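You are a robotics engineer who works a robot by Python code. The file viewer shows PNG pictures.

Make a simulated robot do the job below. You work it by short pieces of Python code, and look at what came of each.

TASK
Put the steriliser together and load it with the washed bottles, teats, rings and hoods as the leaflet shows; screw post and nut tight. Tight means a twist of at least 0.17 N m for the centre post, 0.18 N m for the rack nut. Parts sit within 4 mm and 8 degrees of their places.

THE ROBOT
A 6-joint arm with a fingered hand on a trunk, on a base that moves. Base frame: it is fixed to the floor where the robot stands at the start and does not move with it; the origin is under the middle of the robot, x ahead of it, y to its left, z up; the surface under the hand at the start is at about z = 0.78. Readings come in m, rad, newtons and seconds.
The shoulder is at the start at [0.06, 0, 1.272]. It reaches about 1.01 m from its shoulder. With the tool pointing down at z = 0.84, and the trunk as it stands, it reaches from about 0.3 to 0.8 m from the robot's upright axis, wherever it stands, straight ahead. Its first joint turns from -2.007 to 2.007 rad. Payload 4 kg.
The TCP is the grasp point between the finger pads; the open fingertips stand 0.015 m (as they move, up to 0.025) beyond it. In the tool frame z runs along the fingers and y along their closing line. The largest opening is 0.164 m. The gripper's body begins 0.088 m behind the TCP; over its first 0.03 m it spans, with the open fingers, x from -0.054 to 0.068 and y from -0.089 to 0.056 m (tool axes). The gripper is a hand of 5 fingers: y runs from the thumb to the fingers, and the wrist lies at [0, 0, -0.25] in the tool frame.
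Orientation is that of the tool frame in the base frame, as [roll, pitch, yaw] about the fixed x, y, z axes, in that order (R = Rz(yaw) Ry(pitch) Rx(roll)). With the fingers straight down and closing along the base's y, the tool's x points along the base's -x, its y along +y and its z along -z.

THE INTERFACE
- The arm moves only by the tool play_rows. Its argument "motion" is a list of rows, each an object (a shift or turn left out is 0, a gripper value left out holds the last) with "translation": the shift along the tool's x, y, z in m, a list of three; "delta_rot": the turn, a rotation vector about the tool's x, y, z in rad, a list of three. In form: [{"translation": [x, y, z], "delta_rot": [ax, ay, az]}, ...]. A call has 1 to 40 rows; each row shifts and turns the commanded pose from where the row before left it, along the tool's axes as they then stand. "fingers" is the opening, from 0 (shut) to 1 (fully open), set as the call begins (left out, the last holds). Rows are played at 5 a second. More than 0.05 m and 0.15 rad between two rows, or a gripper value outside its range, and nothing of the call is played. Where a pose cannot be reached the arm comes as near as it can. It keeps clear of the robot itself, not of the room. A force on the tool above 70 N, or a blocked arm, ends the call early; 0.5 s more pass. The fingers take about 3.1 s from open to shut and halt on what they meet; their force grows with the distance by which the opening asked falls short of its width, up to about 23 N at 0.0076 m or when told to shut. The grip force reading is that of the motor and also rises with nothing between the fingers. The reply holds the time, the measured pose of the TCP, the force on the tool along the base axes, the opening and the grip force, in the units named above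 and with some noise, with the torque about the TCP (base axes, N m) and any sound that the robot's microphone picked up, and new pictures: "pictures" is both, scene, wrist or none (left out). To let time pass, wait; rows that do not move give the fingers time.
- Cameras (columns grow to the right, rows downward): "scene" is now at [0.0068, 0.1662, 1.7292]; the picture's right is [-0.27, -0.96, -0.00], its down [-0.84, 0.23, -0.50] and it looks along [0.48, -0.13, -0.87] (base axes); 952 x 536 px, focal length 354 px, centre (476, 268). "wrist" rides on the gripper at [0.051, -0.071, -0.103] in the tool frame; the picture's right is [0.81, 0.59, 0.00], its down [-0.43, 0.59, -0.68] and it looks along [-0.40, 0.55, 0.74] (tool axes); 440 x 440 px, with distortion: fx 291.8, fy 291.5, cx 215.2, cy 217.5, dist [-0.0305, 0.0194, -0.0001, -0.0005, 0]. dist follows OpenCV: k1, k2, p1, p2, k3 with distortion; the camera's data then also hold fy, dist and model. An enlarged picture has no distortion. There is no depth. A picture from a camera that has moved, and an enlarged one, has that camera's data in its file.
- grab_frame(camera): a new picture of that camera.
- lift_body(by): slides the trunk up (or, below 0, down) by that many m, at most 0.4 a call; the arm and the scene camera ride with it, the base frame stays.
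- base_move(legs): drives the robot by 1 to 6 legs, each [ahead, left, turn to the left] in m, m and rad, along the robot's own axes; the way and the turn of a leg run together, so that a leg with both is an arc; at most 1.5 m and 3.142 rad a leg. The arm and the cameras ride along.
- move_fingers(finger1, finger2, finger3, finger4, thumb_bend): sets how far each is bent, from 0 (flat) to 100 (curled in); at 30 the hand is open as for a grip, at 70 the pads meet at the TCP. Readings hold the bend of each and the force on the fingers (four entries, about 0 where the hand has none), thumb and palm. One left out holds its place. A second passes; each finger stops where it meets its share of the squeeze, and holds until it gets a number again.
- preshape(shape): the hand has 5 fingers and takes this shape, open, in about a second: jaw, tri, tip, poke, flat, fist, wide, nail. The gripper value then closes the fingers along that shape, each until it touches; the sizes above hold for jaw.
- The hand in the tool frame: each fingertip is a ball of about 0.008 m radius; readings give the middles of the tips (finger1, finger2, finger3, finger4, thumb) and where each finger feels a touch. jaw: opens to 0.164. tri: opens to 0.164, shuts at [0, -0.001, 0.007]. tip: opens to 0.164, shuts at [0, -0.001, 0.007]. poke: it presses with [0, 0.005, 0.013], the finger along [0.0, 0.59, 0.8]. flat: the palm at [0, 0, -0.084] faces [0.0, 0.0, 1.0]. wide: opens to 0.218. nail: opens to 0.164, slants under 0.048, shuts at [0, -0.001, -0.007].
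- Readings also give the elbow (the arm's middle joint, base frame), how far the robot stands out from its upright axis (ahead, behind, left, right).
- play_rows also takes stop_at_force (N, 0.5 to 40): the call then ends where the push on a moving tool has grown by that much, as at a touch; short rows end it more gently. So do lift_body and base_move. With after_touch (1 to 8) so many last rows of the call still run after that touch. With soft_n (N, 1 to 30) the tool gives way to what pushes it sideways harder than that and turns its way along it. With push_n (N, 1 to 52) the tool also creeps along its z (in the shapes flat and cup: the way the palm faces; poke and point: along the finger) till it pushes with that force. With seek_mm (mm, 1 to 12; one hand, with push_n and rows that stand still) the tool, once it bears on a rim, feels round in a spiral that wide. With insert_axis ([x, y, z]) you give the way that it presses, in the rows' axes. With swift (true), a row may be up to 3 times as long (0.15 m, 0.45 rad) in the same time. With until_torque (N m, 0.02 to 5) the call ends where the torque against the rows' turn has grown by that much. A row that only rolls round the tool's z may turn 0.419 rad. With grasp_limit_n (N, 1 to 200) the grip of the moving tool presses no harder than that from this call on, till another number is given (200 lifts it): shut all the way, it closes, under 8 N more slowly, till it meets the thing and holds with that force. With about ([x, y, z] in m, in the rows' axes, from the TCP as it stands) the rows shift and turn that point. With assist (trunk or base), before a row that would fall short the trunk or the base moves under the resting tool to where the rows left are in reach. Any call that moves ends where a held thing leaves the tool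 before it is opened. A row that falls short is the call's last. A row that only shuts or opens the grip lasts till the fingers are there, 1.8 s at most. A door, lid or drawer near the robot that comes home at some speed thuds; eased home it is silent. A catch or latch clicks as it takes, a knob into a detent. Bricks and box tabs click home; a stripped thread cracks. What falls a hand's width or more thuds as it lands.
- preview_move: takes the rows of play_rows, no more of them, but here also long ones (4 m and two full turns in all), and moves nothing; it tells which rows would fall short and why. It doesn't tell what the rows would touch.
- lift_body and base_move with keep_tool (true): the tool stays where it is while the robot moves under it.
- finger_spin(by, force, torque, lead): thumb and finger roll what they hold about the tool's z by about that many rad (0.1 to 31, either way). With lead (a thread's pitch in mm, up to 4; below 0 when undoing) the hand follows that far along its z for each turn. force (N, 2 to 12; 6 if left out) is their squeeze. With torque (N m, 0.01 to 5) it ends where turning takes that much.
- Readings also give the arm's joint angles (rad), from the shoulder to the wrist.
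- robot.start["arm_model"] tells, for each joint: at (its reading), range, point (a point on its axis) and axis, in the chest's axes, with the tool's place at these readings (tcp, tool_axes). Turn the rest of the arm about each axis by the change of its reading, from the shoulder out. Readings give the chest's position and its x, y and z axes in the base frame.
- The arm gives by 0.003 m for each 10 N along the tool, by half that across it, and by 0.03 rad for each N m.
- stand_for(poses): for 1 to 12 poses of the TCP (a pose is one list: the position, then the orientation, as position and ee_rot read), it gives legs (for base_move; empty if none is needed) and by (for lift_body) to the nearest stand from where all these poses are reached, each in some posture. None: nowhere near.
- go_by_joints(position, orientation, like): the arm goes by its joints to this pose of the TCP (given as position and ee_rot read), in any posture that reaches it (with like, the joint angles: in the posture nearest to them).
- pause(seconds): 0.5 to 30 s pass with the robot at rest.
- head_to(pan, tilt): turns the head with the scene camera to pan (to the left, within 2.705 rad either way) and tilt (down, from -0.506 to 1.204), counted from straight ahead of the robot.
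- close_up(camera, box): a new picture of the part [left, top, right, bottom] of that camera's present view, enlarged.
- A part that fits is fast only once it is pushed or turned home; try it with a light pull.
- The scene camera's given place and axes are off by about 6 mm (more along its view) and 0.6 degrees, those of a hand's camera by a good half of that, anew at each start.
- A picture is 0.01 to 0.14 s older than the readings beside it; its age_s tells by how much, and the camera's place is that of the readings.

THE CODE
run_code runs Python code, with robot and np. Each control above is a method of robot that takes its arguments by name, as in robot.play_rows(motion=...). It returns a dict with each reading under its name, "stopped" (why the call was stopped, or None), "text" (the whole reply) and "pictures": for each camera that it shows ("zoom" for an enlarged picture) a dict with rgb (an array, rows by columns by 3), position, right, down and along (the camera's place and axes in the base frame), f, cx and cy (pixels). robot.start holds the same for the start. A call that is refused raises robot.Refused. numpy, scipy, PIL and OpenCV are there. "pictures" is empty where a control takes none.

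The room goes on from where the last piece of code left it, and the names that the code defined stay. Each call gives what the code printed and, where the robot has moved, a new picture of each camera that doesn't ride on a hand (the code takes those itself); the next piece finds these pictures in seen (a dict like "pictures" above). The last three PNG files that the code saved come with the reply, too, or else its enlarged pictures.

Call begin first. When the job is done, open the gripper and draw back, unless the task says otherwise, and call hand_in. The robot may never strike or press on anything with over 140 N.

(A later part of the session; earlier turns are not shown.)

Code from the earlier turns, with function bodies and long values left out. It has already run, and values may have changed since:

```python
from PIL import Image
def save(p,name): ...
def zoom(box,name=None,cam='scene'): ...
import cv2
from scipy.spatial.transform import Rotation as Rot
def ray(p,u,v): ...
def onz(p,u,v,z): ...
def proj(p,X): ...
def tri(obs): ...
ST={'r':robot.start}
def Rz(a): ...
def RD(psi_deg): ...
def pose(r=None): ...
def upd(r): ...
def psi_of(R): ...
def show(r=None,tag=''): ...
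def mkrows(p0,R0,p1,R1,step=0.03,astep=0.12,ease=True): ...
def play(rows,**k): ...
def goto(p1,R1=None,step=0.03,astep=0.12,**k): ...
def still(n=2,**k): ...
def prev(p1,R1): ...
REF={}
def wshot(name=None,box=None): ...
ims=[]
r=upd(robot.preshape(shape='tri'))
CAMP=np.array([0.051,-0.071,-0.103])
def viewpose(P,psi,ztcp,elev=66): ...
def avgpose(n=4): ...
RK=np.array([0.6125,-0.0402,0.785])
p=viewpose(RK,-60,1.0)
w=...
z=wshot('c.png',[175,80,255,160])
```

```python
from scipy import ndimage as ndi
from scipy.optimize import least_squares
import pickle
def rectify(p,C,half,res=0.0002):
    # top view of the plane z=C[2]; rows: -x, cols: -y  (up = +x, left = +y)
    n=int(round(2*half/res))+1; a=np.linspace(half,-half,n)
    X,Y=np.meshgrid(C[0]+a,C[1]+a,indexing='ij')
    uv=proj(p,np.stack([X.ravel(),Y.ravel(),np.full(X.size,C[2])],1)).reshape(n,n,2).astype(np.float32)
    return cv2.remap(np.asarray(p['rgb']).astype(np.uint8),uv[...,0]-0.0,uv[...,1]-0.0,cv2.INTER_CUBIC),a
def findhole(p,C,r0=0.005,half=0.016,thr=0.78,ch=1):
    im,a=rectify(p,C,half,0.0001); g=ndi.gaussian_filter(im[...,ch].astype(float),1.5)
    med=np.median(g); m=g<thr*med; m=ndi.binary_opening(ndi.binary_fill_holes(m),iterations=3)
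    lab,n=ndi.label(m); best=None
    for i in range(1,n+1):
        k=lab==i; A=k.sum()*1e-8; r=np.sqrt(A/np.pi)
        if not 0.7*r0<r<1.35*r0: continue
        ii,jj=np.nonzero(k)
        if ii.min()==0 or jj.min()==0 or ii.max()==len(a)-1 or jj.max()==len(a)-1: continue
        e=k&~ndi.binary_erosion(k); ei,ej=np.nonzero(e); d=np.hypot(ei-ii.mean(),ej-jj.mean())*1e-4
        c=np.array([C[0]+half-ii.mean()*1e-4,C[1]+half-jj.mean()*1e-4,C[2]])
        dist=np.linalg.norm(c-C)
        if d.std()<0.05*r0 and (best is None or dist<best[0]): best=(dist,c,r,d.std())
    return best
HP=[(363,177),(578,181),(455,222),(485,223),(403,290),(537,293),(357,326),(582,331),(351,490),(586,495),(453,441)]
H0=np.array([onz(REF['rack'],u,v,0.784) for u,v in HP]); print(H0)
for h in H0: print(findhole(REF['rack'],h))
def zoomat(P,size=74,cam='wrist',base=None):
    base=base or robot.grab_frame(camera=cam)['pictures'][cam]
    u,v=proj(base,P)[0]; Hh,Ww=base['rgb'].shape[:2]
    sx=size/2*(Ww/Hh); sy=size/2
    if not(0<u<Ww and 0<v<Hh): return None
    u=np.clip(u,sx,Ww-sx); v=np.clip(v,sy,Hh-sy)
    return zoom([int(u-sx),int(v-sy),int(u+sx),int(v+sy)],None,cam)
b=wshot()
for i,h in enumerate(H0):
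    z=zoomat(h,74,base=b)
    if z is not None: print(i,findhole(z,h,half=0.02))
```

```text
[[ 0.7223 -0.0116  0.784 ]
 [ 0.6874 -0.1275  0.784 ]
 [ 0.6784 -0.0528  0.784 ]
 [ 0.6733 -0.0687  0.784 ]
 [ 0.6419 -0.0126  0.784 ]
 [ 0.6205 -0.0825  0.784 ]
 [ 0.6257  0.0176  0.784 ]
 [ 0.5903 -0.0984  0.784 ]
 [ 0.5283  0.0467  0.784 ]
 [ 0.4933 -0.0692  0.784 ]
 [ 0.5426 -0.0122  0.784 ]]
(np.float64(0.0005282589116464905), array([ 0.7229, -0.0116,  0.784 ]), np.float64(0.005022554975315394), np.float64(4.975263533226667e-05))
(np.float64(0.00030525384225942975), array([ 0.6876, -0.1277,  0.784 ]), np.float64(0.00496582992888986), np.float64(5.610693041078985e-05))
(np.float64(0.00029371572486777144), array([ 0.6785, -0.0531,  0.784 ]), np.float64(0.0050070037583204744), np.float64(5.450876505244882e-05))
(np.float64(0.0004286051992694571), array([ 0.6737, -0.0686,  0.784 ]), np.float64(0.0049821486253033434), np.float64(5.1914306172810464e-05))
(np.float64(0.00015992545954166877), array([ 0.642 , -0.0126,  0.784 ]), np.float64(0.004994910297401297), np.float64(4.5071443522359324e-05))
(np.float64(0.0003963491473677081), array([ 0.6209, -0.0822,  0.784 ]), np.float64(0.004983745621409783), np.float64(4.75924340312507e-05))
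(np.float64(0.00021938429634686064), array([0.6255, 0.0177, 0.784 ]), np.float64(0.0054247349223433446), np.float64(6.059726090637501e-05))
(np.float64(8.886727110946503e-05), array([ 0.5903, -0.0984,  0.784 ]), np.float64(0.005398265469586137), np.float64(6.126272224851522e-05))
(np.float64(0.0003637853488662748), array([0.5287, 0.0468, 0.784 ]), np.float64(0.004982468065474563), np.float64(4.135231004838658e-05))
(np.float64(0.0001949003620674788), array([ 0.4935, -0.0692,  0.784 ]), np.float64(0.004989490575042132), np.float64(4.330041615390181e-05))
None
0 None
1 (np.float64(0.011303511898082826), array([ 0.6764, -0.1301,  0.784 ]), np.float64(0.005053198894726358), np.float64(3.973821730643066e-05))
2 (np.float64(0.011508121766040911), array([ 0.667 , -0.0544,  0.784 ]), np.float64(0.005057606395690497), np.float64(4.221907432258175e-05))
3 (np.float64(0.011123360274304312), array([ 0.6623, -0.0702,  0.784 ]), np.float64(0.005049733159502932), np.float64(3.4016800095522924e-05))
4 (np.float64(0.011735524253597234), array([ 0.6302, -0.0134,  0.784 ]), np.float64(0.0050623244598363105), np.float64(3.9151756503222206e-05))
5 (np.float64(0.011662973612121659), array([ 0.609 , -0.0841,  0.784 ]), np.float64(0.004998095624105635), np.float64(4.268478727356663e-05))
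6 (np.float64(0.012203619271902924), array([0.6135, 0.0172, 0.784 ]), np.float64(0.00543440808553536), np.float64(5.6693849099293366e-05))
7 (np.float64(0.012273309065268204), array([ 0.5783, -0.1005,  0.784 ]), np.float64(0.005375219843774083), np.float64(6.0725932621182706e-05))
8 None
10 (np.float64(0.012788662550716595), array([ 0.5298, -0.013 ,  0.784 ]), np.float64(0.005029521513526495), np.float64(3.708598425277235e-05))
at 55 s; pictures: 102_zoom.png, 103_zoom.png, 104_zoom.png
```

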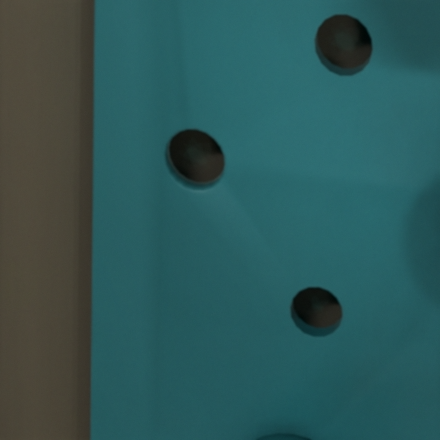

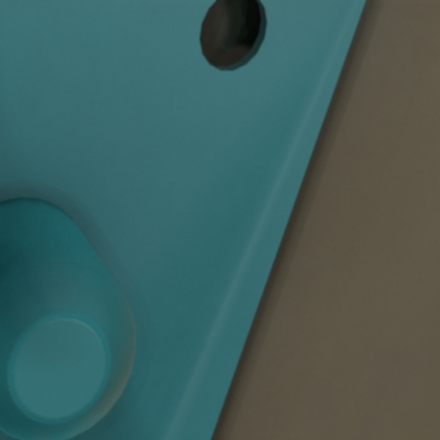

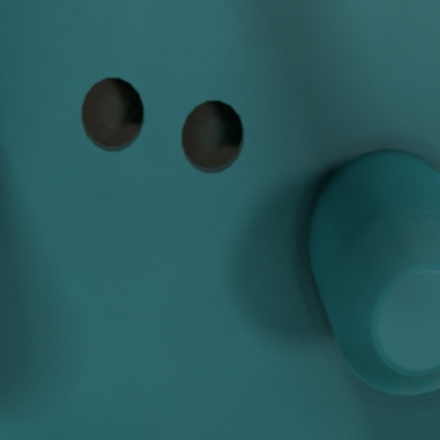

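```python
TA=np.radians(-12.8); Uv=np.array([np.cos(TA),np.sin(TA),0]); Vv=np.array([-np.sin(TA),np.cos(TA),0])
H1=H0+np.array([-0.009,-0.001,0])
OBS=[]  # (view, hole, pic-without-rgb, uv)
VIEWS=[]
def lite(p): return {k:v for k,v in p.items() if k!='rgb'}
def collect(Hs,OBS,tag,r0=0.005,half=0.02):
    b=wshot(); vi=len(VIEWS); VIEWS.append(dict(r={k:v for k,v in ST['r'].items() if k!='pictures'},b=b)); out=[]
    for i,h in enumerate(Hs):
        z=zoomat(h,74,base=b)
        if z is None: continue
        f=findhole(z,h,r0,half=half)
        if f is None or f[0]>0.008: continue
        OBS.append((vi,(tag,i),lite(z),proj(z,f[1])[0])); out.append(f[1]-h)
    print(vi,len(out),np.mean(out,0) if out else None,np.std(out,0) if out else None)
collect(H1,OBS,'L')
for psi,zt,el in [(-15,1.0,64),(30,1.0,66),(-40,1.12,60),(-105,1.08,62),(-150,0.99,68),(-195,1.0,70),(-240,1.0,70),(-170,1.12,64),(-80,0.98,55)]:
    p=viewpose(RK+[-0.02,0,0],psi,zt,el)
    if p@Uv>0.59: p=p-Uv*(p@Uv-0.59)
    if p@Vv>0.13: p=p-Vv*(p@Vv-0.13)
    goto(p,psi); still(2); show()
    collect(H1,OBS,'L')
save(VIEWS[-1]['b'],'a.png')
```

```text
0 8 [-0.0027 -0.0005  0.    ] [0.0006 0.0007 0.    ]
 t 57.9 p [ 0.5376 -0.0805  0.9994] psi -14.9 z [-0.0013  0.003  -1.    ] F [0.7, 0.2, -0.3] T [-0.02, 0.0, 0.04] op 0.1637 ff 0.0 [0.0, 0.0, 0.0, 0.0, 0.0, 0.1]
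1 10 [-0.0041  0.0007  0.    ] [0.0006 0.0006 0.    ]
 t 60.6 p [ 0.586  -0.0955  1.0008] psi 29.8 z [ 0.0026  0.0056 -1.    ] F [-0.2, 0.4, 0.4] T [0.01, -0.02, 0.0] op 0.1637 ff 0.1 [0.0, 0.1, 0.0, 0.0, 0.0, 0.0]
2 10 [-0.0032  0.0047  0.    ] [0.0009 0.0008 0.    ]
 t 64.2 p [ 0.4326 -0.079   1.12  ] psi -39.9 z [ 0.0001 -0.0061 -1.    ] F [0.2, 1.0, -1.3] T [0.01, -0.01, -0.05] op 0.1637 ff 0.1 [0.1, 0.0, 0.0, 0.0, 0.0, 0.0]
3 10 [-0.0039  0.0011  0.    ] [0.0003 0.0003 0.    ]
 t 68.3 p [0.5054 0.0173 1.0802] psi -105.1 z [-0.0003  0.0011 -1.    ] F [-0.3, -0.3, 0.4] T [0.02, 0.01, 0.03] op 0.1637 ff 0.0 [0.1, 0.1, 0.0, 0.0, 0.0, 0.0]
4 10 [-0.0058  0.0008  0.    ] [0.0002 0.0002 0.    ]
 t 71.1 p [ 0.595  -0.0032  0.9904] psi -149.6 z [-0.0026 -0.0034 -1.    ] F [-0.2, 0.3, 0.1] T [-0.03, -0.01, -0.01] op 0.1637 ff 0.1 [0.1, 0.0, 0.0, 0.0, 0.1, 0.0]
5 9 [-0.0056  0.0001  0.    ] [0.0006 0.0005 0.    ]
 t 73.8 p [ 0.6007 -0.019   1.0002] psi 164.6 z [-0.0003  0.0028 -1.    ] F [0.0, 0.6, -0.7] T [-0.01, 0.0, 0.0] op 0.1637 ff 0.1 [0.0, 0.1, 0.0, 0.1, 0.0, 0.0]
6 8 [-0.007   0.0019  0.    ] [0.0004 0.0004 0.    ]
 t 76.5 p [ 0.5963 -0.0391  1.0004] psi 120.2 z [ 0.0063 -0.0056 -1.    ] F [0.3, -0.5, -0.4] T [-0.04, -0.01, 0.05] op 0.1637 ff 0.0 [0.0, 0.0, 0.1, 0.0, 0.0, 0.0]
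7 4 [-0.0066  0.0035  0.    ] [0.0004 0.0005 0.    ]
 t 79.9 p [ 0.6047 -0.0031  1.1205] psi -169.9 z [ 0.0005 -0.0026 -1.    ] F [0.3, -0.3, 0.5] T [0.01, 0.0, 0.01] op 0.1637 ff 0.1 [0.1, 0.0, 0.0, 0.0, 0.0, 0.0]
8 2 [-0.0077  0.0022  0.    ] [0.     0.0002 0.    ]
 t 84.0 p [0.4837 0.0138 0.9805] psi -80.2 z [ 0.0012  0.0083 -1.    ] F [0.3, -0.3, -0.4] T [0.02, 0.01, -0.01] op 0.1637 ff 0.0 [0.0, 0.0, 0.0, 0.1, 0.1, 0.0]
9 10 [-0.002   0.0008  0.    ] [0.0006 0.0007 0.    ]
at 84 s; pictures: scene, a.png
```

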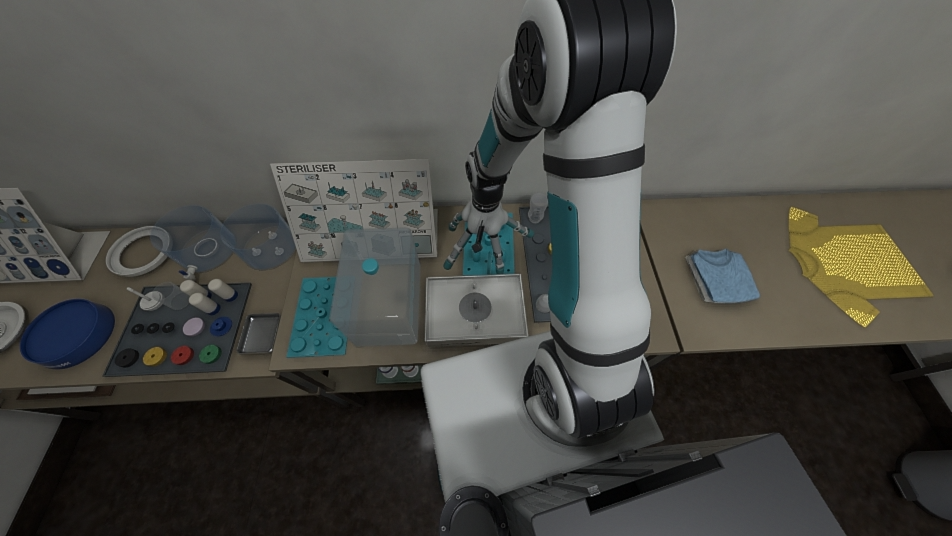

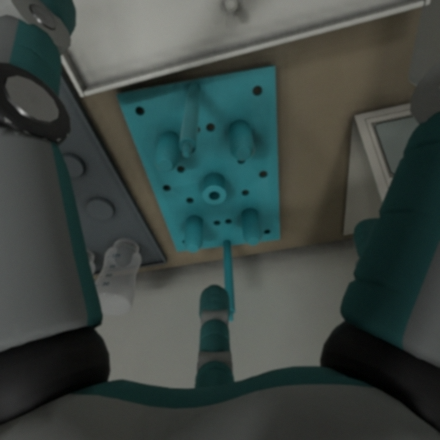

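```python
def corr(p,x):
    q=dict(p); M=np.stack([p['right'],p['down'],p['along']],1)
    q['position']=np.array(p['position'])+M@x[:3]; M2=M@Rot.from_rotvec(x[3:6]).as_matrix()
    q['right'],q['down'],q['along']=M2.T
    return q
def bundle(OBS,P0,verbose=True):
    keys=sorted(set(o[1] for o in OBS)); idx={k:i for i,k in enumerate(keys)}
    x0=np.r_[np.zeros(6),np.concatenate([P0[k] for k in keys])]
    def res(x):
        out=[]
        for vi,k,p,uv in OBS:
            q=corr(p,x); X=x[6+3*idx[k]:9+3*idx[k]]
            d=(X-q['position'])@q['along']
            out.append((proj(q,X)[0]-uv)/q['f']*d*1000)
        return np.r_[np.concatenate(out),x[:3]/0.003*0.5,x[3:6]/0.006*0.5]
    s=least_squares(res,x0,x_scale=0.001,loss='soft_l1',f_scale=0.5)
    r=s.fun[:-6].reshape(-1,2)
    if verbose:
        print('x',s.x[:6],'rms mm',r.std())
        for vi in sorted(set(o[0] for o in OBS)):
            m=np.array([o[0]==vi for o in OBS]); print(vi,m.sum(),r[m].mean(0),r[m].std(0))
    return s.x[:6],{k:s.x[6+3*idx[k]:9+3*idx[k]] for k in keys}
P0={('L',i):h for i,h in enumerate(H1)}
XW,PT=bundle(OBS,P0)
for k in PT: print(k,PT[k])
```

```text
x [-0.0006 -0.0024 -0.0023 -0.009  -0.0017  0.0203] rms mm 0.6548889325214997
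0 8 [ 0.1789 -0.2382] [0.0869 0.069 ]
1 10 [0.3078 2.0989] [0.1938 0.2059]
2 10 [-0.0504 -0.9433] [0.1582 0.4481]
3 10 [0.0114 0.0537] [0.262 0.232]
4 10 [0.0501 0.2506] [0.2963 0.1407]
5 9 [-0.6794  0.2518] [0.2767 0.1688]
6 8 [ 0.0761 -0.0477] [0.1979 0.107 ]
7 4 [-0.091  -0.4316] [0.1082 0.242 ]
8 2 [ 0.331  -0.3884] [0.1269 0.0434]
9 10 [-0.1289 -0.207 ] [0.1476 0.2328]
('L', 0) [ 0.7088 -0.0124  0.7902]
('L', 1) [ 0.6717 -0.1284  0.7891]
('L', 2) [ 0.6638 -0.0535  0.7894]
('L', 3) [ 0.659  -0.0691  0.7889]
('L', 4) [ 0.6283 -0.0124  0.7893]
('L', 5) [ 0.6061 -0.0817  0.7888]
('L', 6) [0.6125 0.0182 0.789 ]
('L', 7) [ 0.5754 -0.0975  0.7884]
('L', 8) [0.5162 0.049  0.7891]
('L', 9) [ 0.4792 -0.0667  0.7884]
('L', 10) [ 0.529  -0.0104  0.7889]
at 84 s; pictures: none, as the robot has not moved
```

```python
goto(viewpose(RK+[-0.02,0,0],-60,0.99,64),-60); still(2)
HL=np.array([PT[('L',i)] for i in range(11)])
def quick():
    b=wshot(); out=[];raw=[]
    for i in (4,5,6,7):
        z=zoomat(HL[i],74,base=b); q=corr(z,XW); f=findhole(q,HL[i])
        if f is not None: out.append(f[1]-HL[i]); uv=proj(q,f[1])[0]; raw.append((uv-[q['cx'],q['cy']])/q['f'])
    p,R=pose()
    print('p',p,'z',R[:2,2],'psi %.2f'%psi_of(R),'q',ST['r']['joint angles'],'err mm',np.mean(out,0)[:2]*1000,'raw',np.mean(raw,0)*1000,len(out))
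quick()
for d in ([0.03,0,0],[-0.03,0,0],[0,0.03,0],[0,-0.03,0],[0,0,-0.03],[0.03,0,0],[-0.03,0,0]):
    d=np.array(d,float)
    play([{'translation':list(d/2)}]*2+[{'translation':[0,0,0]}]*2+[{'translation':list(-d/2)}]*2); still(2); print(d); quick()
for a in (0.3,-0.3):
    play([{'delta_rot':[0,0,a/3]}]*3+[{'translation':[0,0,0]}]*2+[{'delta_rot':[0,0,-a/3]}]*3); still(2); print(a); quick()
save(wshot(),'a.png')
```

```text
p [ 0.5301 -0.0308  0.9891] z [-0.0072 -0.0007] psi -59.79 q [0.07, 0.539, 0.0, 2.014, 0.0, 0.593, -0.595] err mm [-0.1015 -0.6085] raw [ -16.8861 -255.4014] 4
[0.03 0.   0.  ]
p [ 0.5303 -0.033   0.9906] z [-0.0072 -0.0007] psi -59.79 q [0.072, 0.536, 0.0, 2.014, 0.0, 0.597, -0.599] err mm [-1.0221 -0.0754] raw [ -13.751  -258.7529] 4
[-0.03  0.    0.  ]
p [ 0.5291 -0.0332  0.9895] z [-0.0081 -0.0012] psi -59.79 q [0.072, 0.532, 0.0, 2.021, 0.0, 0.593, -0.597] err mm [-2.0604 -0.396 ] raw [ -14.4449 -253.0305] 4
[0.   0.03 0.  ]
p [ 0.5298 -0.0335  0.9894] z [-0.0077  0.0001] psi -59.74 q [0.072, 0.538, 0.0, 2.016, 0.0, 0.593, -0.597] err mm [-0.6352 -0.3646] raw [ -14.8646 -254.6888] 4
[ 0.   -0.03  0.  ]
p [ 0.5299 -0.033   0.9903] z [-0.0068  0.0006] psi -59.85 q [0.073, 0.536, 0.0, 2.014, 0.0, 0.595, -0.6] err mm [ 0.6619 -0.7244] raw [ -11.0801 -257.1936] 4
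[ 0.    0.   -0.03]
p [ 0.5304 -0.0333  0.9885] z [-0.0068  0.0006] psi -59.85 q [0.072, 0.538, 0.0, 2.016, 0.0, 0.593, -0.597] err mm [-0.3995 -0.8071] raw [ -14.4187 -255.1775] 4
[0.03 0.   0.  ]
p [ 0.5283 -0.0332  0.9879] z [-0.0086 -0.0004] psi -59.85 q [0.072, 0.539, 0.0, 2.018, 0.0, 0.59, -0.599] err mm [0.4488 0.3978] raw [ -13.4896 -251.4032] 4
[-0.03  0.    0.  ]
p [ 0.5291 -0.0321  0.9873] z [-0.0094 -0.0009] psi -59.74 q [0.07, 0.538, 0.0, 2.016, 0.0, 0.593, -0.597] err mm [-0.8475 -1.2816] raw [ -15.3999 -254.0927] 4
0.3
p [ 0.5296 -0.0334  0.99  ] z [-0.0036 -0.0009] psi -60.14 q [0.07, 0.534, 0.0, 2.019, -0.002, 0.59, -0.59] err mm [-0.7081 -0.3818] raw [ -12.835  -257.8281] 4
-0.3
p [ 0.5297 -0.0328  0.9892] z [-0.0065  0.002 ] psi -59.62 q [0.073, 0.538, 0.0, 2.016, 0.005, 0.595, -0.607] err mm [-1.4472 -0.157 ] raw [ -17.2195 -255.7383] 4
at 107 s; pictures: scene, a.png
```

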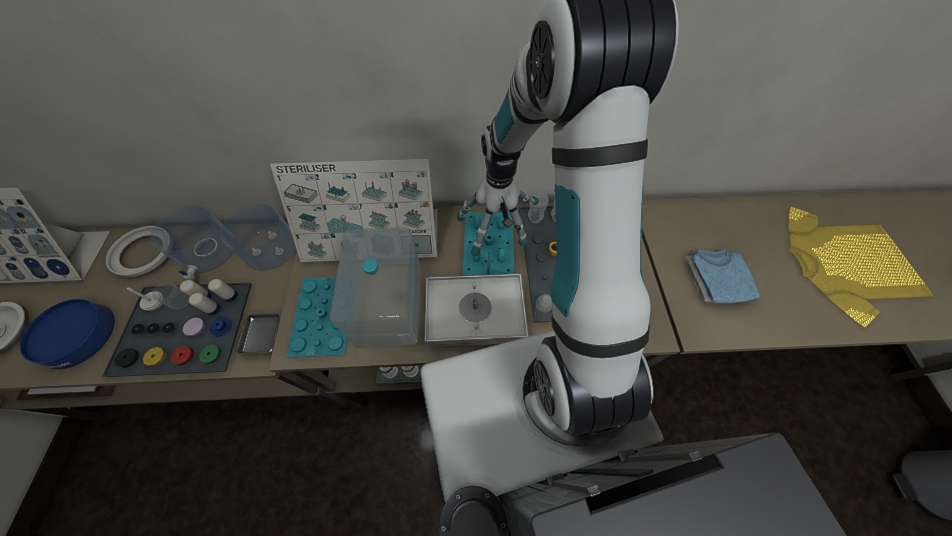

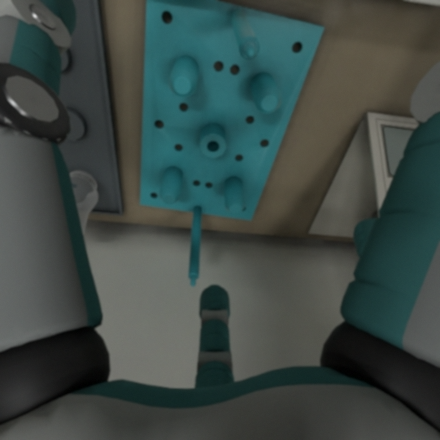

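```python
def bundle2(OBS,P0,sp=0.0007,sr=0.0015,so=0.08,verbose=True,fixX=None):
    keys=sorted(set(o[1] for o in OBS)); idx={k:i for i,k in enumerate(keys)}
    vs=sorted(set(o[0] for o in OBS)); vidx={v:i for i,v in enumerate(vs)}; nk=len(keys)
    x0=np.r_[np.zeros(6) if fixX is None else fixX,np.concatenate([P0[k] for k in keys]),np.zeros(6*len(vs))]
    C=np.array([o[2]['position'] for o in OBS]); M=np.array([np.stack([o[2]['right'],o[2]['down'],o[2]['along']],1) for o in OBS])
    xy=np.array([(o[3]-[o[2]['cx'],o[2]['cy']])/o[2]['f'] for o in OBS]); ki=np.array([idx[o[1]] for o in OBS]); vi=np.array([vidx[o[0]] for o in OBS])
    def res(x):
        P=x[6:6+3*nk].reshape(-1,3)[ki]; V=x[6+3*nk:].reshape(-1,6)
        c=np.einsum('nji,nj->ni',M,P-C)
        c=c-x[:3]-V[vi,:3]
        c=Rot.from_rotvec(x[3:6]+V[vi,3:]).inv().apply(c)
        e=(c[:,:2]-xy*c[:,2:])*1000/so
        pr=np.r_[x[:3]/0.003,x[3:6]/0.007] if fixX is None else (x[:6]-fixX)/1e-6
        return np.r_[e.ravel(),pr,(V/np.r_[[sp]*3,[sr]*3]).ravel()]
    s=least_squares(res,x0,x_scale=0.001,loss='soft_l1',f_scale=2)
    if verbose:
        cov=np.linalg.inv(s.jac.T@s.jac)
        print('x',s.x[:6],'sd',np.sqrt(np.diag(cov))[:6],'rms mm',s.fun[:2*len(OBS)].std()*so)
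        print(s.x[6+3*nk:].reshape(-1,6)*1000)
    return s.x[:6],{k:s.x[6+3*idx[k]:9+3*idx[k]] for k in keys}
XW,PT=bundle2(OBS,P0)
for k in PT: print(k,PT[k])
CMD={'p':None,'R':None,'n':0}
def sync():
    CMD['p'],CMD['R']=pose(); CMD['n']=1
def play(rows,free=True,**k):
    r=None
    for i in range(0,len(rows),40):
        ch=rows[i:i+40]
        r=upd(robot.play_rows(motion=ch,**k))
        if r['stopped'] or any(x in k for x in('push_n','soft_n','about')):
            sync()
            if r['stopped']: break
            continue
        for w in ch:
            CMD['p']=CMD['p']+CMD['R']@np.array(w.get('translation',[0,0,0]),float); CMD['R']=CMD['R']@Rot.from_rotvec(w.get('delta_rot',[0,0,0])).as_matrix()
        p,R=pose()
        if np.linalg.norm(p-CMD['p'])>0.005: print('far from cmd',p-CMD['p'])
        moved=sum(np.linalg.norm(w.get('translation',[0,0,0]))+0.1*np.linalg.norm(w.get('delta_rot',[0,0,0])) for w in ch)>0.004
        if free and moved and np.linalg.norm(r['wrist_force'])<3:
            CMD['n']+=1; g=max(1/CMD['n'],0.1)
            CMD['p']=CMD['p']+g*(p-CMD['p']); CMD['R']=CMD['R']@Rot.from_rotvec(g*Rot.from_matrix(CMD['R'].T@R).as_rotvec()).as_matrix()
    return r
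def goto(p1,R1=None,step=0.03,astep=0.12,**k):
    p0,R0=CMD['p'],CMD['R']
    if R1 is None: R1=RD(psi_of(R0))
    elif np.isscalar(R1): R1=RD(R1)
    return play(mkrows(p0,R0,np.array(p1,float),R1,step,astep),**k)
sync()
BS=np.array([0.368,0.066,0.83])
goto(viewpose(BS+[0.05,0,0],-60,1.02,75),-60)
BV=[]
for psi,zt,el in [(-100,0.97,72),(-150,0.97,66)]:
    goto(viewpose(BS,psi,zt,el),psi); still(2); show(); b=wshot(); BV.append((b,zoomat(BS,250,base=b),zoomat(BS+[0,0,0.02],74,base=b)))
Image.fromarray(np.vstack([np.hstack([x['rgb'] for x in v]) for v in BV])).save('a.png')
```

```text
x [ 0.001   0.0001 -0.     -0.0036 -0.0016  0.0066] sd [0.0008 0.0021 0.0023 0.0008 0.0034 0.0037] rms mm 0.025264514187767824
[[ 0.1229 -0.9978 -0.1053  0.6515  0.5528 -0.1261]
 [ 0.2701  0.9563  0.735  -1.2326  0.6799 -0.3442]
 [ 0.409  -1.1455  0.5276  0.6123  0.2517  0.323 ]
 [ 0.0304  0.5851  0.0698 -0.1355  0.1201 -0.0547]
 [-0.1084  0.7068 -0.4896 -0.5329  0.6679 -1.0084]
 [-0.8082  0.2083 -0.5734  0.1513 -0.9467 -0.9343]
 [ 0.101   0.1729 -0.685  -0.1214 -0.8226  0.8611]
 [ 0.2884 -0.2454  0.0404  0.7237 -0.0583  0.7994]
 [ 0.4527 -0.0902 -0.1331  0.2731  0.5299  0.7596]
 [-0.9062 -0.3083  0.6493 -0.6134 -1.1477 -0.0117]]
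('L', 0) [ 0.7066 -0.0117  0.7916]
('L', 1) [ 0.6714 -0.1264  0.7915]
('L', 2) [ 0.6627 -0.0525  0.7916]
('L', 3) [ 0.658  -0.0678  0.7915]
('L', 4) [ 0.627  -0.0122  0.7916]
('L', 5) [ 0.6058 -0.0811  0.7915]
('L', 6) [0.611  0.0178 0.7914]
('L', 7) [ 0.5757 -0.097   0.7913]
('L', 8) [0.5155 0.0472 0.7916]
('L', 9) [ 0.4802 -0.0676  0.7914]
('L', 10) [ 0.5289 -0.0114  0.7915]
 t 111.1 p [0.375  0.0616 0.9709] psi -100.3 z [ 0.     -0.0031 -1.    ] F [0.3, 0.4, 0.7] T [-0.02, 0.01, -0.03] op 0.1637 ff 0.1 [0.0, 0.1, 0.1, 0.1, 0.0, 0.0]
 t 114.1 p [0.3707 0.0874 0.9696] psi -150.3 z [ 0.0038  0.0015 -1.    ] F [-0.3, -0.3, 0.1] T [-0.01, 0.02, -0.01] op 0.1637 ff 0.0 [0.0, 0.0, 0.1, 0.1, 0.0, 0.0]
at 114 s; pictures: scene, a.png
```

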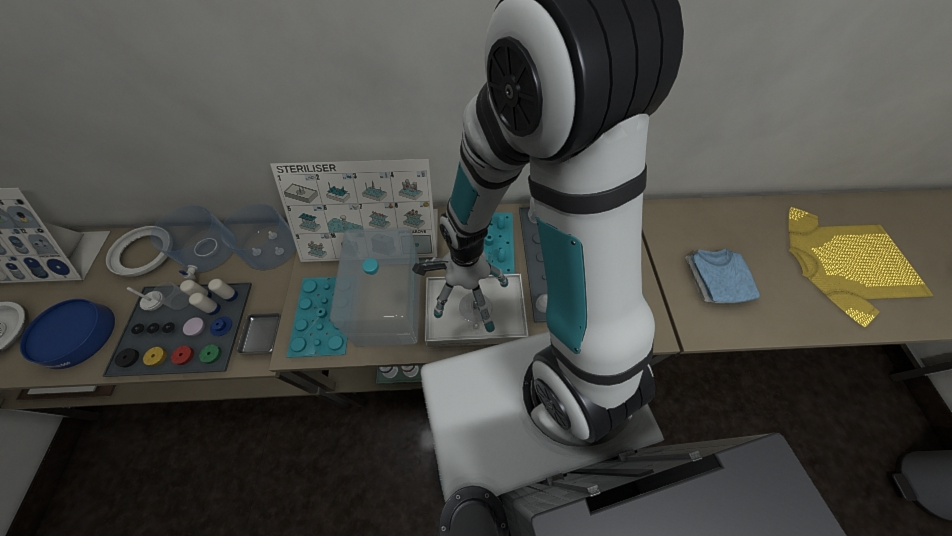

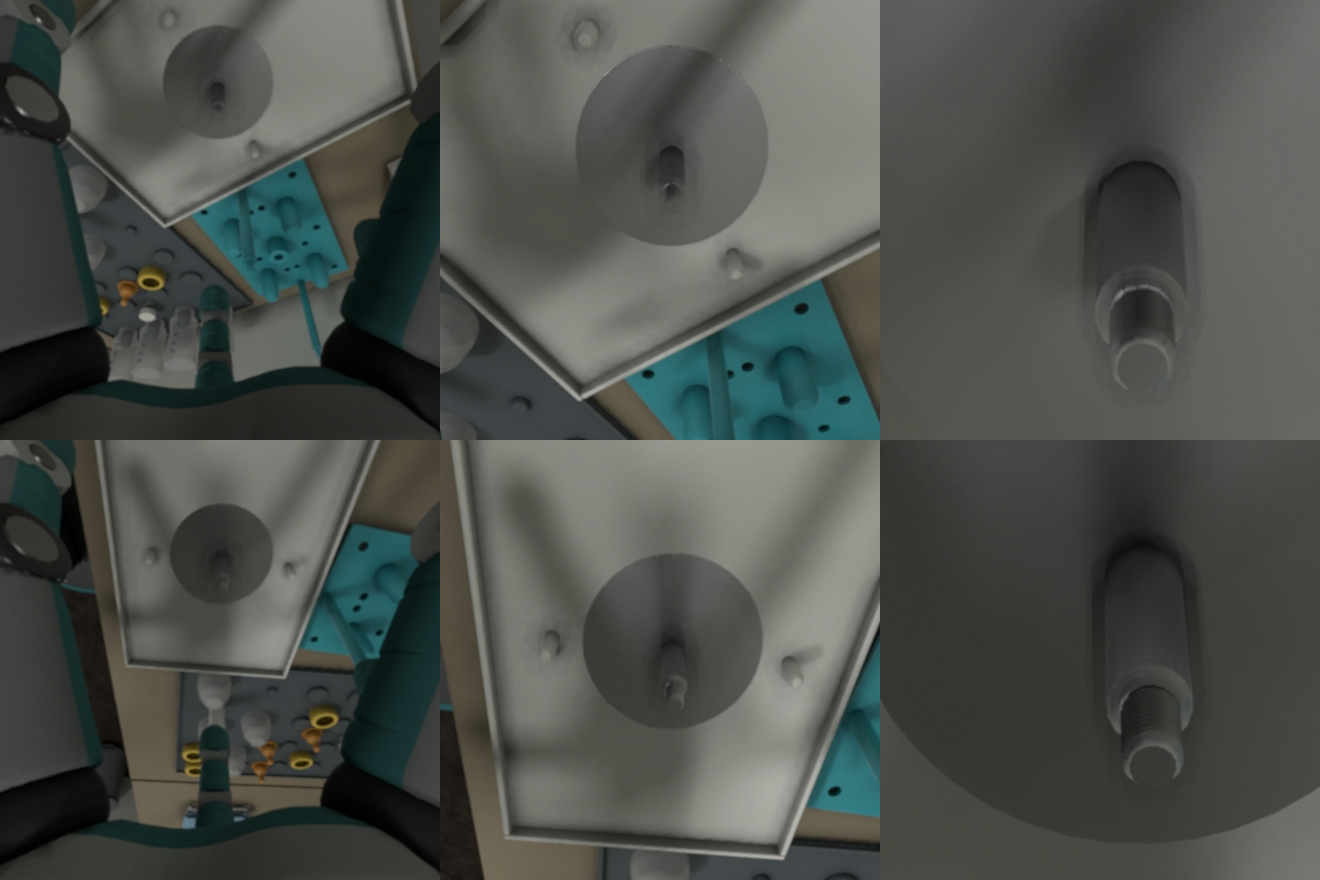

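```python
def cw(p): return corr(p,XW)
def gray(p,ch=None):
    a=np.asarray(p['rgb']).astype(float)
    return a.mean(2) if ch is None else (a[...,ch] if np.isscalar(ch) else a@np.array(ch,float))
def fitcircle(p,C,r0,search=0.003,pol=0,ch=None,n=90,fixr=False,arc=None,sig=1.0,iters=2):
    g=ndi.gaussian_filter(gray(p,ch),sig); C=np.array(C,float); r=r0
    for it in range(iters):
        th=np.linspace(0,2*np.pi,n,endpoint=False) if arc is None else np.radians(np.linspace(arc[0],arc[1],n))
        s=np.linspace(-search,search,81); D=np.stack([np.cos(th),np.sin(th),0*th],1)
        P=C+D[:,None,:]*(r+s)[None,:,None]; uv=proj(p,P.reshape(-1,3))
        v=ndi.map_coordinates(g,[uv[:,1],uv[:,0]],order=1,cval=np.nan).reshape(n,-1)
        d=np.gradient(v,axis=1); d=np.abs(d) if pol==0 else d*pol
        ok=~np.isnan(d).any(1); d=np.nan_to_num(d); k=d.argmax(1); ok&=(k>0)&(k<80)
        if ok.sum()<10: return None
        E=(C+D*(r+s[k])[:,None])[ok,:2]
        best=None; rng=np.random.default_rng(0); tol=max(0.00015,search/15)
        for t in range(200):
            a,b,c=E[rng.choice(len(E),3,replace=False)]
            A=2*np.array([b-a,c-a])
            if abs(np.linalg.det(A))<1e-9: continue
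            cc=np.linalg.solve(A,[b@b-a@a,c@c-a@a]); rr=np.linalg.norm(a-cc)
            if abs(rr-r0)>(max(search,0.25*r0) if not fixr else 0.06*r0): continue
            m=np.abs(np.linalg.norm(E-cc,axis=1)-rr)<tol
            if best is None or m.sum()>best[0].sum(): best=(m,cc,rr)
        if best is None: return None
        m,cc,rr=best
        f=least_squares(lambda x:np.linalg.norm(E[m]-x[:2],axis=1)-(r0 if fixr else x[2]),[cc[0],cc[1],rr],x_scale=0.001)
        C=np.array([f.x[0],f.x[1],C[2]]); r=r0 if fixr else f.x[2]; search=max(search/2.5,0.0006)
    return C,r,m.sum()/n
for psi,zt,el in [(-205,0.97,68),(-55,0.97,70),(0,0.97,68)]:
    goto(viewpose(BS,psi,zt,el),psi); still(2); b=wshot(); BV.append((b,zoomat(BS,250,base=b),zoomat(BS+[0,0,0.02],74,base=b)))
obs=[]
for b,z1,z2 in BV:
    q=cw(z1); f=fitcircle(q,[0.372,0.066,0.835],0.044,0.012,pol=1,iters=3); print(f)
    obs.append((q,*proj(q,f[0])[0]))
DISC,e=tri(obs); print(DISC,e)
for q,u,v in obs: print(fitcircle(q,DISC,0.044,0.003,pol=1))
Image.fromarray(np.vstack([np.hstack([x['rgb'] for x in v]) for v in BV[2:]])).save('a.png')
```

```text
(array([0.3746, 0.0679, 0.835 ]), np.float64(0.04351625493882298), np.float64(0.4777777777777778))
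(array([0.375 , 0.0696, 0.835 ]), np.float64(0.0435358188473502), np.float64(0.6222222222222222))
(array([0.378 , 0.0662, 0.835 ]), np.float64(0.043579375677508), np.float64(0.4777777777777778))
(array([0.3726, 0.0653, 0.835 ]), np.float64(0.04426113339200793), np.float64(0.35555555555555557))
(array([0.3715, 0.0615, 0.835 ]), np.float64(0.04421943269530914), np.float64(0.4222222222222222))
[0.3754 0.065  0.8258] [0.0016, 0.0007, 0.0007, 0.0007, 0.0015]
(array([0.3769, 0.0656, 0.8258]), np.float64(0.045242783988287016), np.float64(0.4777777777777778))
(array([0.3748, 0.0656, 0.8258]), np.float64(0.04517739133730199), np.float64(0.5444444444444444))
(array([0.375 , 0.0643, 0.8258]), np.float64(0.04529066665636818), np.float64(0.45555555555555555))
(array([0.3764, 0.0654, 0.8258]), np.float64(0.04596976027465221), np.float64(0.36666666666666664))
(array([0.3739, 0.0644, 0.8258]), np.float64(0.04590670409916919), np.float64(0.4444444444444444))
at 126 s; pictures: scene, a.png
```

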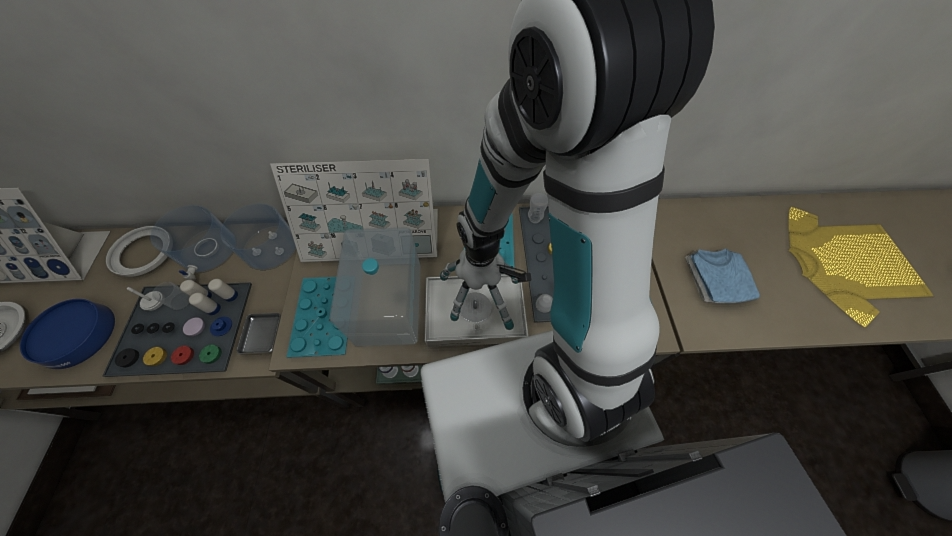

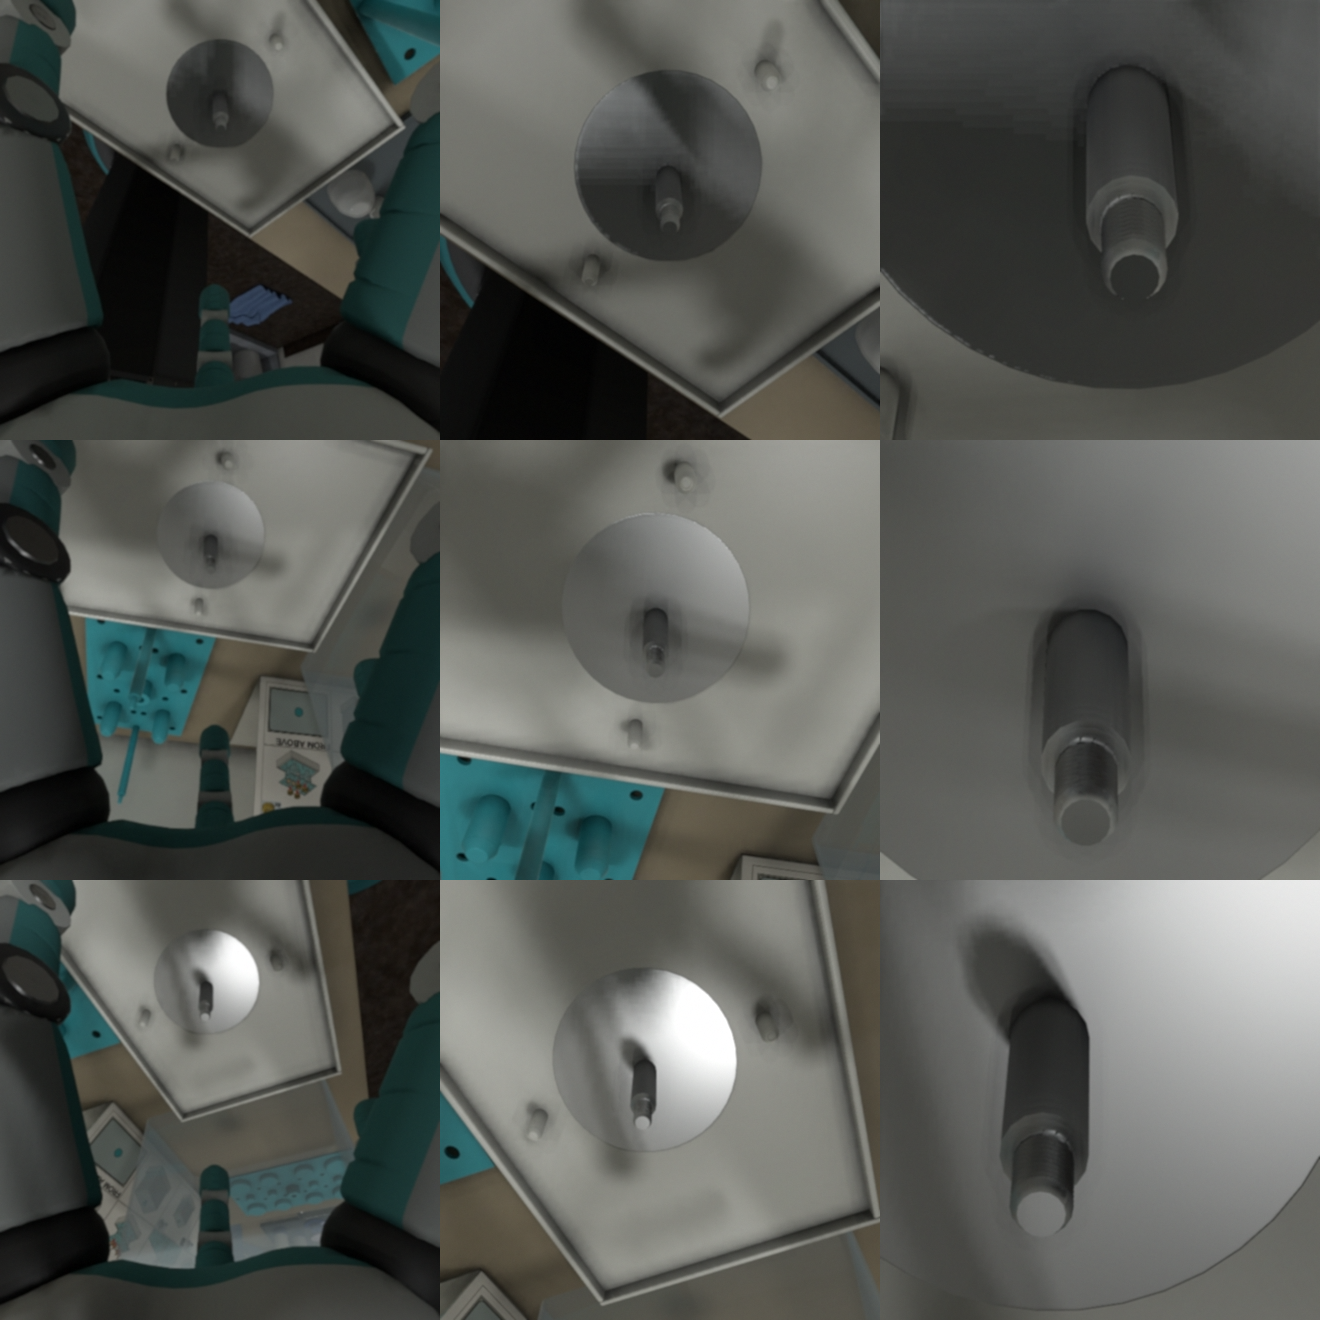

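```python
def T(k,pts): return tri([(cw(BV[i][k]),*uv) for i,uv in pts.items()])
STUD,e=T(2,{0:(262,363),1:(273,326),2:(255,277),3:(205,384),4:(161,334)});print('stud',STUD,e)
print('shoulder',T(2,{0:(262,308),1:(270,270),2:(252,215),3:(206,320),4:(165,272)}))
PN,e=T(1,{0:(146,37),1:(108,214),2:(149,281),3:(246,43),4:(330,153)});print(PN,e)
PF,e=T(1,{0:(295,272),1:(356,239),2:(331,84),3:(194,303),4:(94,254)});print(PF,e)
print(np.linalg.norm(PF-PN),np.degrees(np.arctan2(*(PF-PN)[[1,0]])),(PF+PN)/2)
for i,(a,b) in enumerate([((146,37),(295,272)),((108,214),(356,239)),((149,281),(331,84)),((246,43),(194,303)),((330,153),(94,254))]):
    q=cw(BV[i][1]); d=onz(q,*b,PF[2])-onz(q,*a,PF[2]); print(np.linalg.norm(d),np.degrees(np.arctan2(d[1],d[0])))
c1,e=T(1,{0:(141,398),1:(343,419),2:(281,414)});print(c1,e)
c2,e=T(1,{3:(397,371),4:(163,421)});print(c2,e); print(np.linalg.norm(c2-c1),np.degrees(np.arctan2(*(c2-c1)[[1,0]]))-90)
print(onz(cw(BV[1][1]),66,397,c1[2]),onz(cw(BV[4][1]),437,340,c1[2]))
HL=np.array([PT[('L',i)] for i in range(11)])
RC=(HL[6]+HL[7])/2; d=HL[6]-HL[7]; print('rack c',RC,np.degrees(np.arctan2(d[1],d[0]))-90, np.degrees(np.arctan2(*(HL[0]+HL[1]-HL[8]-HL[9])[[1,0]])))
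# calibrate the scene camera on the rack holes + base
ob=[]
for i,h in enumerate(H0):
    f=findhole(REF['rack'],h)
    if f is not None: ob.append((REF['rack'],proj(REF['rack'],f[1])[0],HL[i]))
ob+= [(REF['base'],np.array(uv,float),X) for uv,X in [((460,219),STUD),((453,133),PF),((465,376),PN),((729,71),c1),((170,93),c2),((459.5,270),DISC)]]
def fitscene(ob):
    def res(x): return np.r_[np.concatenate([(proj(corr(p,x),X)[0]-uv)/p['f']*1000/0.6 for p,uv,X in ob]),x[:3]/0.006,x[3:]/0.01]
    s=least_squares(res,np.zeros(6),x_scale=0.001); print(s.x,s.fun[:-6].reshape(-1,2).T*0.6); return s.x
XS=fitscene(ob)
def cs(p): return corr(p,XS)
q=cs(REF['rack'])
for zz in (0.81,0.815,0.82,0.825): print(onz(q,471,298,zz))
print('post tops',[onz(q,479,11,z) for z in (.93,.94,.95)],onz(q,472,163,0.7915))
```

```text
stud [0.3756 0.0648 0.8799] [0.0013, 0.0007, 0.0007, 0.0012, 0.0014]
shoulder (array([0.3755, 0.0647, 0.8634]), [0.0016, 0.0006, 0.0003, 0.0007, 0.0015])
[0.3168 0.0786 0.8448] [0.0019, 0.0006, 0.0017, 0.001, 0.0017]
[0.4339 0.0512 0.8453] [0.0011, 0.0014, 0.0015, 0.0009, 0.0009]
0.12022492371339098 -13.180357744003796 [0.3753 0.0649 0.845 ]
0.12024590912146976 -13.663852902242256
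0.11937032467119134 -12.896925747888844
0.12097082465259362 -13.38806609831056
0.120349673768131 -13.253685919877478
0.12031811880210343 -12.69674426129672
[0.3822 0.0505 0.975 ] [0.0198, 0.0255, 0.0078]
[0.4977 0.1757 0.8315] [0.0018, 0.0018]
0.22267169356963945 -42.69545274115756
[0.3284 0.0851 0.975 ] [0.3116 0.0811 0.975 ]
rack c [ 0.5934 -0.0396  0.7913] -17.093691483160185 -17.0963733645202
[-0.217   0.0665  0.1063  0.0438  0.2282 -0.1257] [[ -2.6882  -1.1489  -1.2576  -1.0649  -1.8457  -0.5571  -2.761   -0.3724  -2.7741   0.5799  26.6227  15.4692  17.0077 -52.7105  -1.1666   9.9195]
 [ -9.7908   8.032   -1.6796   0.6684  -5.1064   5.2328  -8.0259   8.9593  -4.8889  10.9487   0.0667  -1.3483   8.2242   5.7562 -20.5655   3.1654]]
[ 0.5997 -0.0376  0.81  ]
[ 0.5963 -0.035   0.815 ]
[ 0.5929 -0.0324  0.82  ]
[ 0.5895 -0.0298  0.825 ]
post tops [array([ 0.6774, -0.0281,  0.93  ]), array([ 0.6683, -0.0221,  0.94  ]), array([ 0.6591, -0.0161,  0.95  ])] [ 0.6981 -0.0743  0.7915]
at 126 s; pictures: none, as the robot has not moved
```

```python
c1,e=T(1,{0:(141,398),1:(343,419)});print(c1,e)
c3,e=T(1,{1:(66,397),2:(281,414)});print(c3,e)
ob=ob[:-3]+ob[-1:]
XS=fitscene(ob)
q=cs(REF['base'])
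for zz in (0.832,0.836): 
    cc=np.array([onz(q,u,v,zz) for u,v in [(729,71),(170,93),(161,473),(775,445)]]); print(cc,cc.mean(0),np.linalg.norm(cc[0]-cc[1]),np.linalg.norm(cc[1]-cc[2]))
q=cs(REF['rack'])
for zz in (0.81,0.815,0.82,0.825): print(onz(q,471,298,zz))
def zfrom(q,u,v,xy):
    d=ray(q,u,v); o=q['position']; t=((np.array(xy[:2])-o[:2])@d[:2])/(d[:2]@d[:2]); return o+t*d
print('boss',zfrom(q,471,298,RC)); 
pb=onz(q,471.5,162,0.7915); print('post base',pb,np.linalg.norm(pb-RC),zfrom(q,479,11,pb),zfrom(q,478,21,pb))
BT=zfrom(q,471,298,RC)
print(fitcircle(q,BT,0.0135,0.003,pol=-1,ch=1),fitcircle(q,BT,0.0063,0.002,pol=1,ch=1))
for uv in [(401,178),(545,180),(396,375),(548,378)]:
    print(onz(q,*uv,0.7915+0.045)-RC)
for uv in [(401,230),(541,233),(395,425),(544,428)]:
    X=onz(q,*uv,0.7915)-RC; print(Rz(np.radians(17.09))@X)
for uv in [(332,149),(610,154),(315,523),(622,518)]:
    X=onz(q,*uv,0.7915)-RC; print(Rz(np.radians(17.09))@X)
q=cs(REF['lid']); save(q,'a.png'); save(REF['bot'],'b.png')
```

```text
[ 0.4338 -0.0788  0.8422] [0.0004, 0.0004]
[ 0.252 -0.047  0.831] [0.0004, 0.0004]
[ 0.004   0.0062 -0.0017 -0.0015 -0.0004  0.0023] [[ 0.2105  0.2273  0.1361  0.1016 -0.0843 -0.0602 -0.1817 -0.1211 -0.6078 -0.531  -0.2464  0.9047  0.1251  0.131 ]
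 [ 0.065   0.1095  0.0211  0.0282 -0.0878 -0.0254 -0.1066 -0.0046 -0.2978 -0.1533  0.132   0.4094  0.5486 -0.6413]]
[[ 0.4376 -0.0874  0.832 ]
 [ 0.4985  0.1759  0.832 ]
 [ 0.3146  0.2174  0.832 ]
 [ 0.2545 -0.0456  0.832 ]] [0.3763 0.0651 0.832 ] 0.270262388904338 0.18859284486599487
[[ 0.4357 -0.0863  0.836 ]
 [ 0.4963  0.1758  0.836 ]
 [ 0.3132  0.2172  0.836 ]
 [ 0.2534 -0.0447  0.836 ]] [0.3746 0.0655 0.836 ] 0.2690552939305709 0.18775051724486674
[ 0.5998 -0.042   0.81  ]
[ 0.5965 -0.0409  0.815 ]
[ 0.5933 -0.0398  0.82  ]
[ 0.59   -0.0387  0.825 ]
boss [ 0.5933 -0.0398  0.82  ]
post base [ 0.7001 -0.0727  0.7915] 0.1118011683595074 [ 0.7001 -0.0729  0.9142] [ 0.7002 -0.0726  0.9067]
(array([ 0.5924, -0.0396,  0.82  ]), np.float64(0.013753901065715004), np.float64(0.5666666666666667)) (array([ 0.5929, -0.0397,  0.82  ]), np.float64(0.006407897737273054), np.float64(0.6111111111111112))
[0.0729 0.0173 0.0452]
[ 0.0511 -0.0558  0.0452]
[-0.0456  0.053   0.0452]
[-0.0677 -0.0198  0.0452]
[0.0638 0.038  0.0002]
[ 0.0638 -0.0388  0.0002]
[-0.0612  0.0378  0.0002]
[-0.061  -0.0395  0.0002]
[0.119  0.0782 0.0002]
[ 0.1195 -0.0778  0.0002]
[-0.1201  0.0767  0.0002]
[-0.1132 -0.0786  0.0002]
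at 126 s; pictures: a.png, b.png
```

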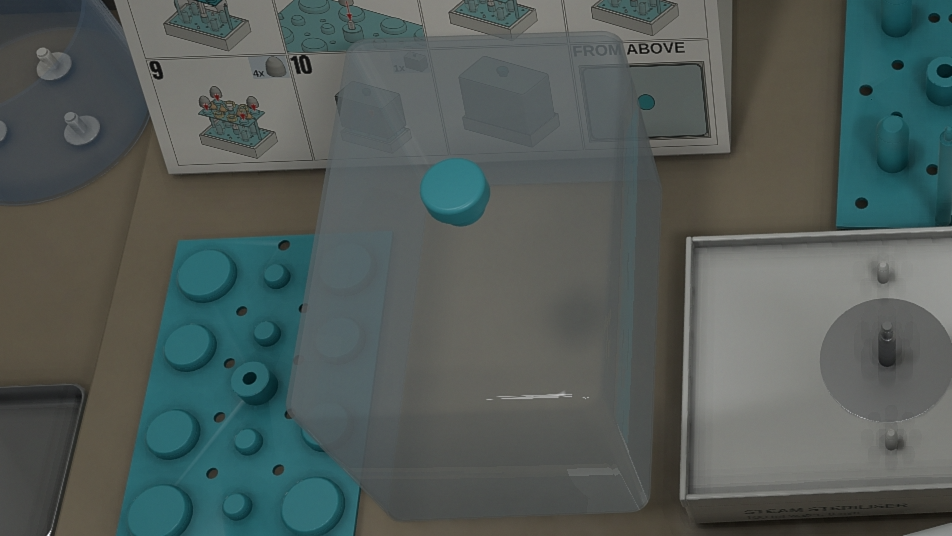

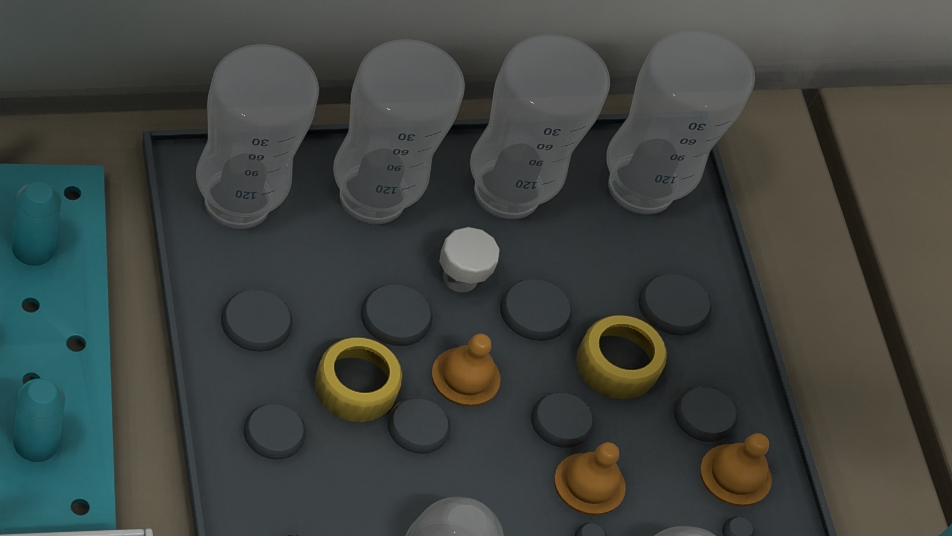

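```python
goto([0.42,0.03,1.03],-40)
upd(robot.preshape(shape='jaw')); still(2,fingers=0.28)
goto([RC[0],RC[1],1.0],-161); still(2); show(); print(ST['r']['fingertips'])
def sshot():
    return robot.grab_frame(camera='scene')['pictures']['scene']
s=sshot(); print(lite(s))
save(zoomat(np.r_[RC[:2],1.04],110,'scene',s),'a.png')
b=wshot('b.png')
```

```text
t 136.5 p [ 0.5946 -0.0396  0.9991] psi -160.8 z [ 0.0013  0.0053 -1.    ] F [-0.2, -0.4, 0.3] T [0.04, -0.02, 0.01] op 0.0457 ff 0.1 [0.1, 0.0, 0.1, 0.0, 0.0, 0.0]
[[0.0303, -0.0088, 0.0069], [0.0185, 0.024, 0.0069], [-0.017, 0.0257, 0.0069], [-0.0296, -0.009, 0.007], [-0.0003, -0.0314, 0.0064]]
{'position': array([0.0097, 0.1683, 1.7289]), 'right': array([-0.2659, -0.964 ,  0.0011]), 'down': array([-0.8382,  0.2306, -0.4943]), 'along': array([ 0.4762, -0.1324, -0.8693]), 'f': 353.6, 'cx': 476.0, 'cy': 268.0, 'age_s': 0.037}
at 137 s; pictures: scene, a.png, b.png
```

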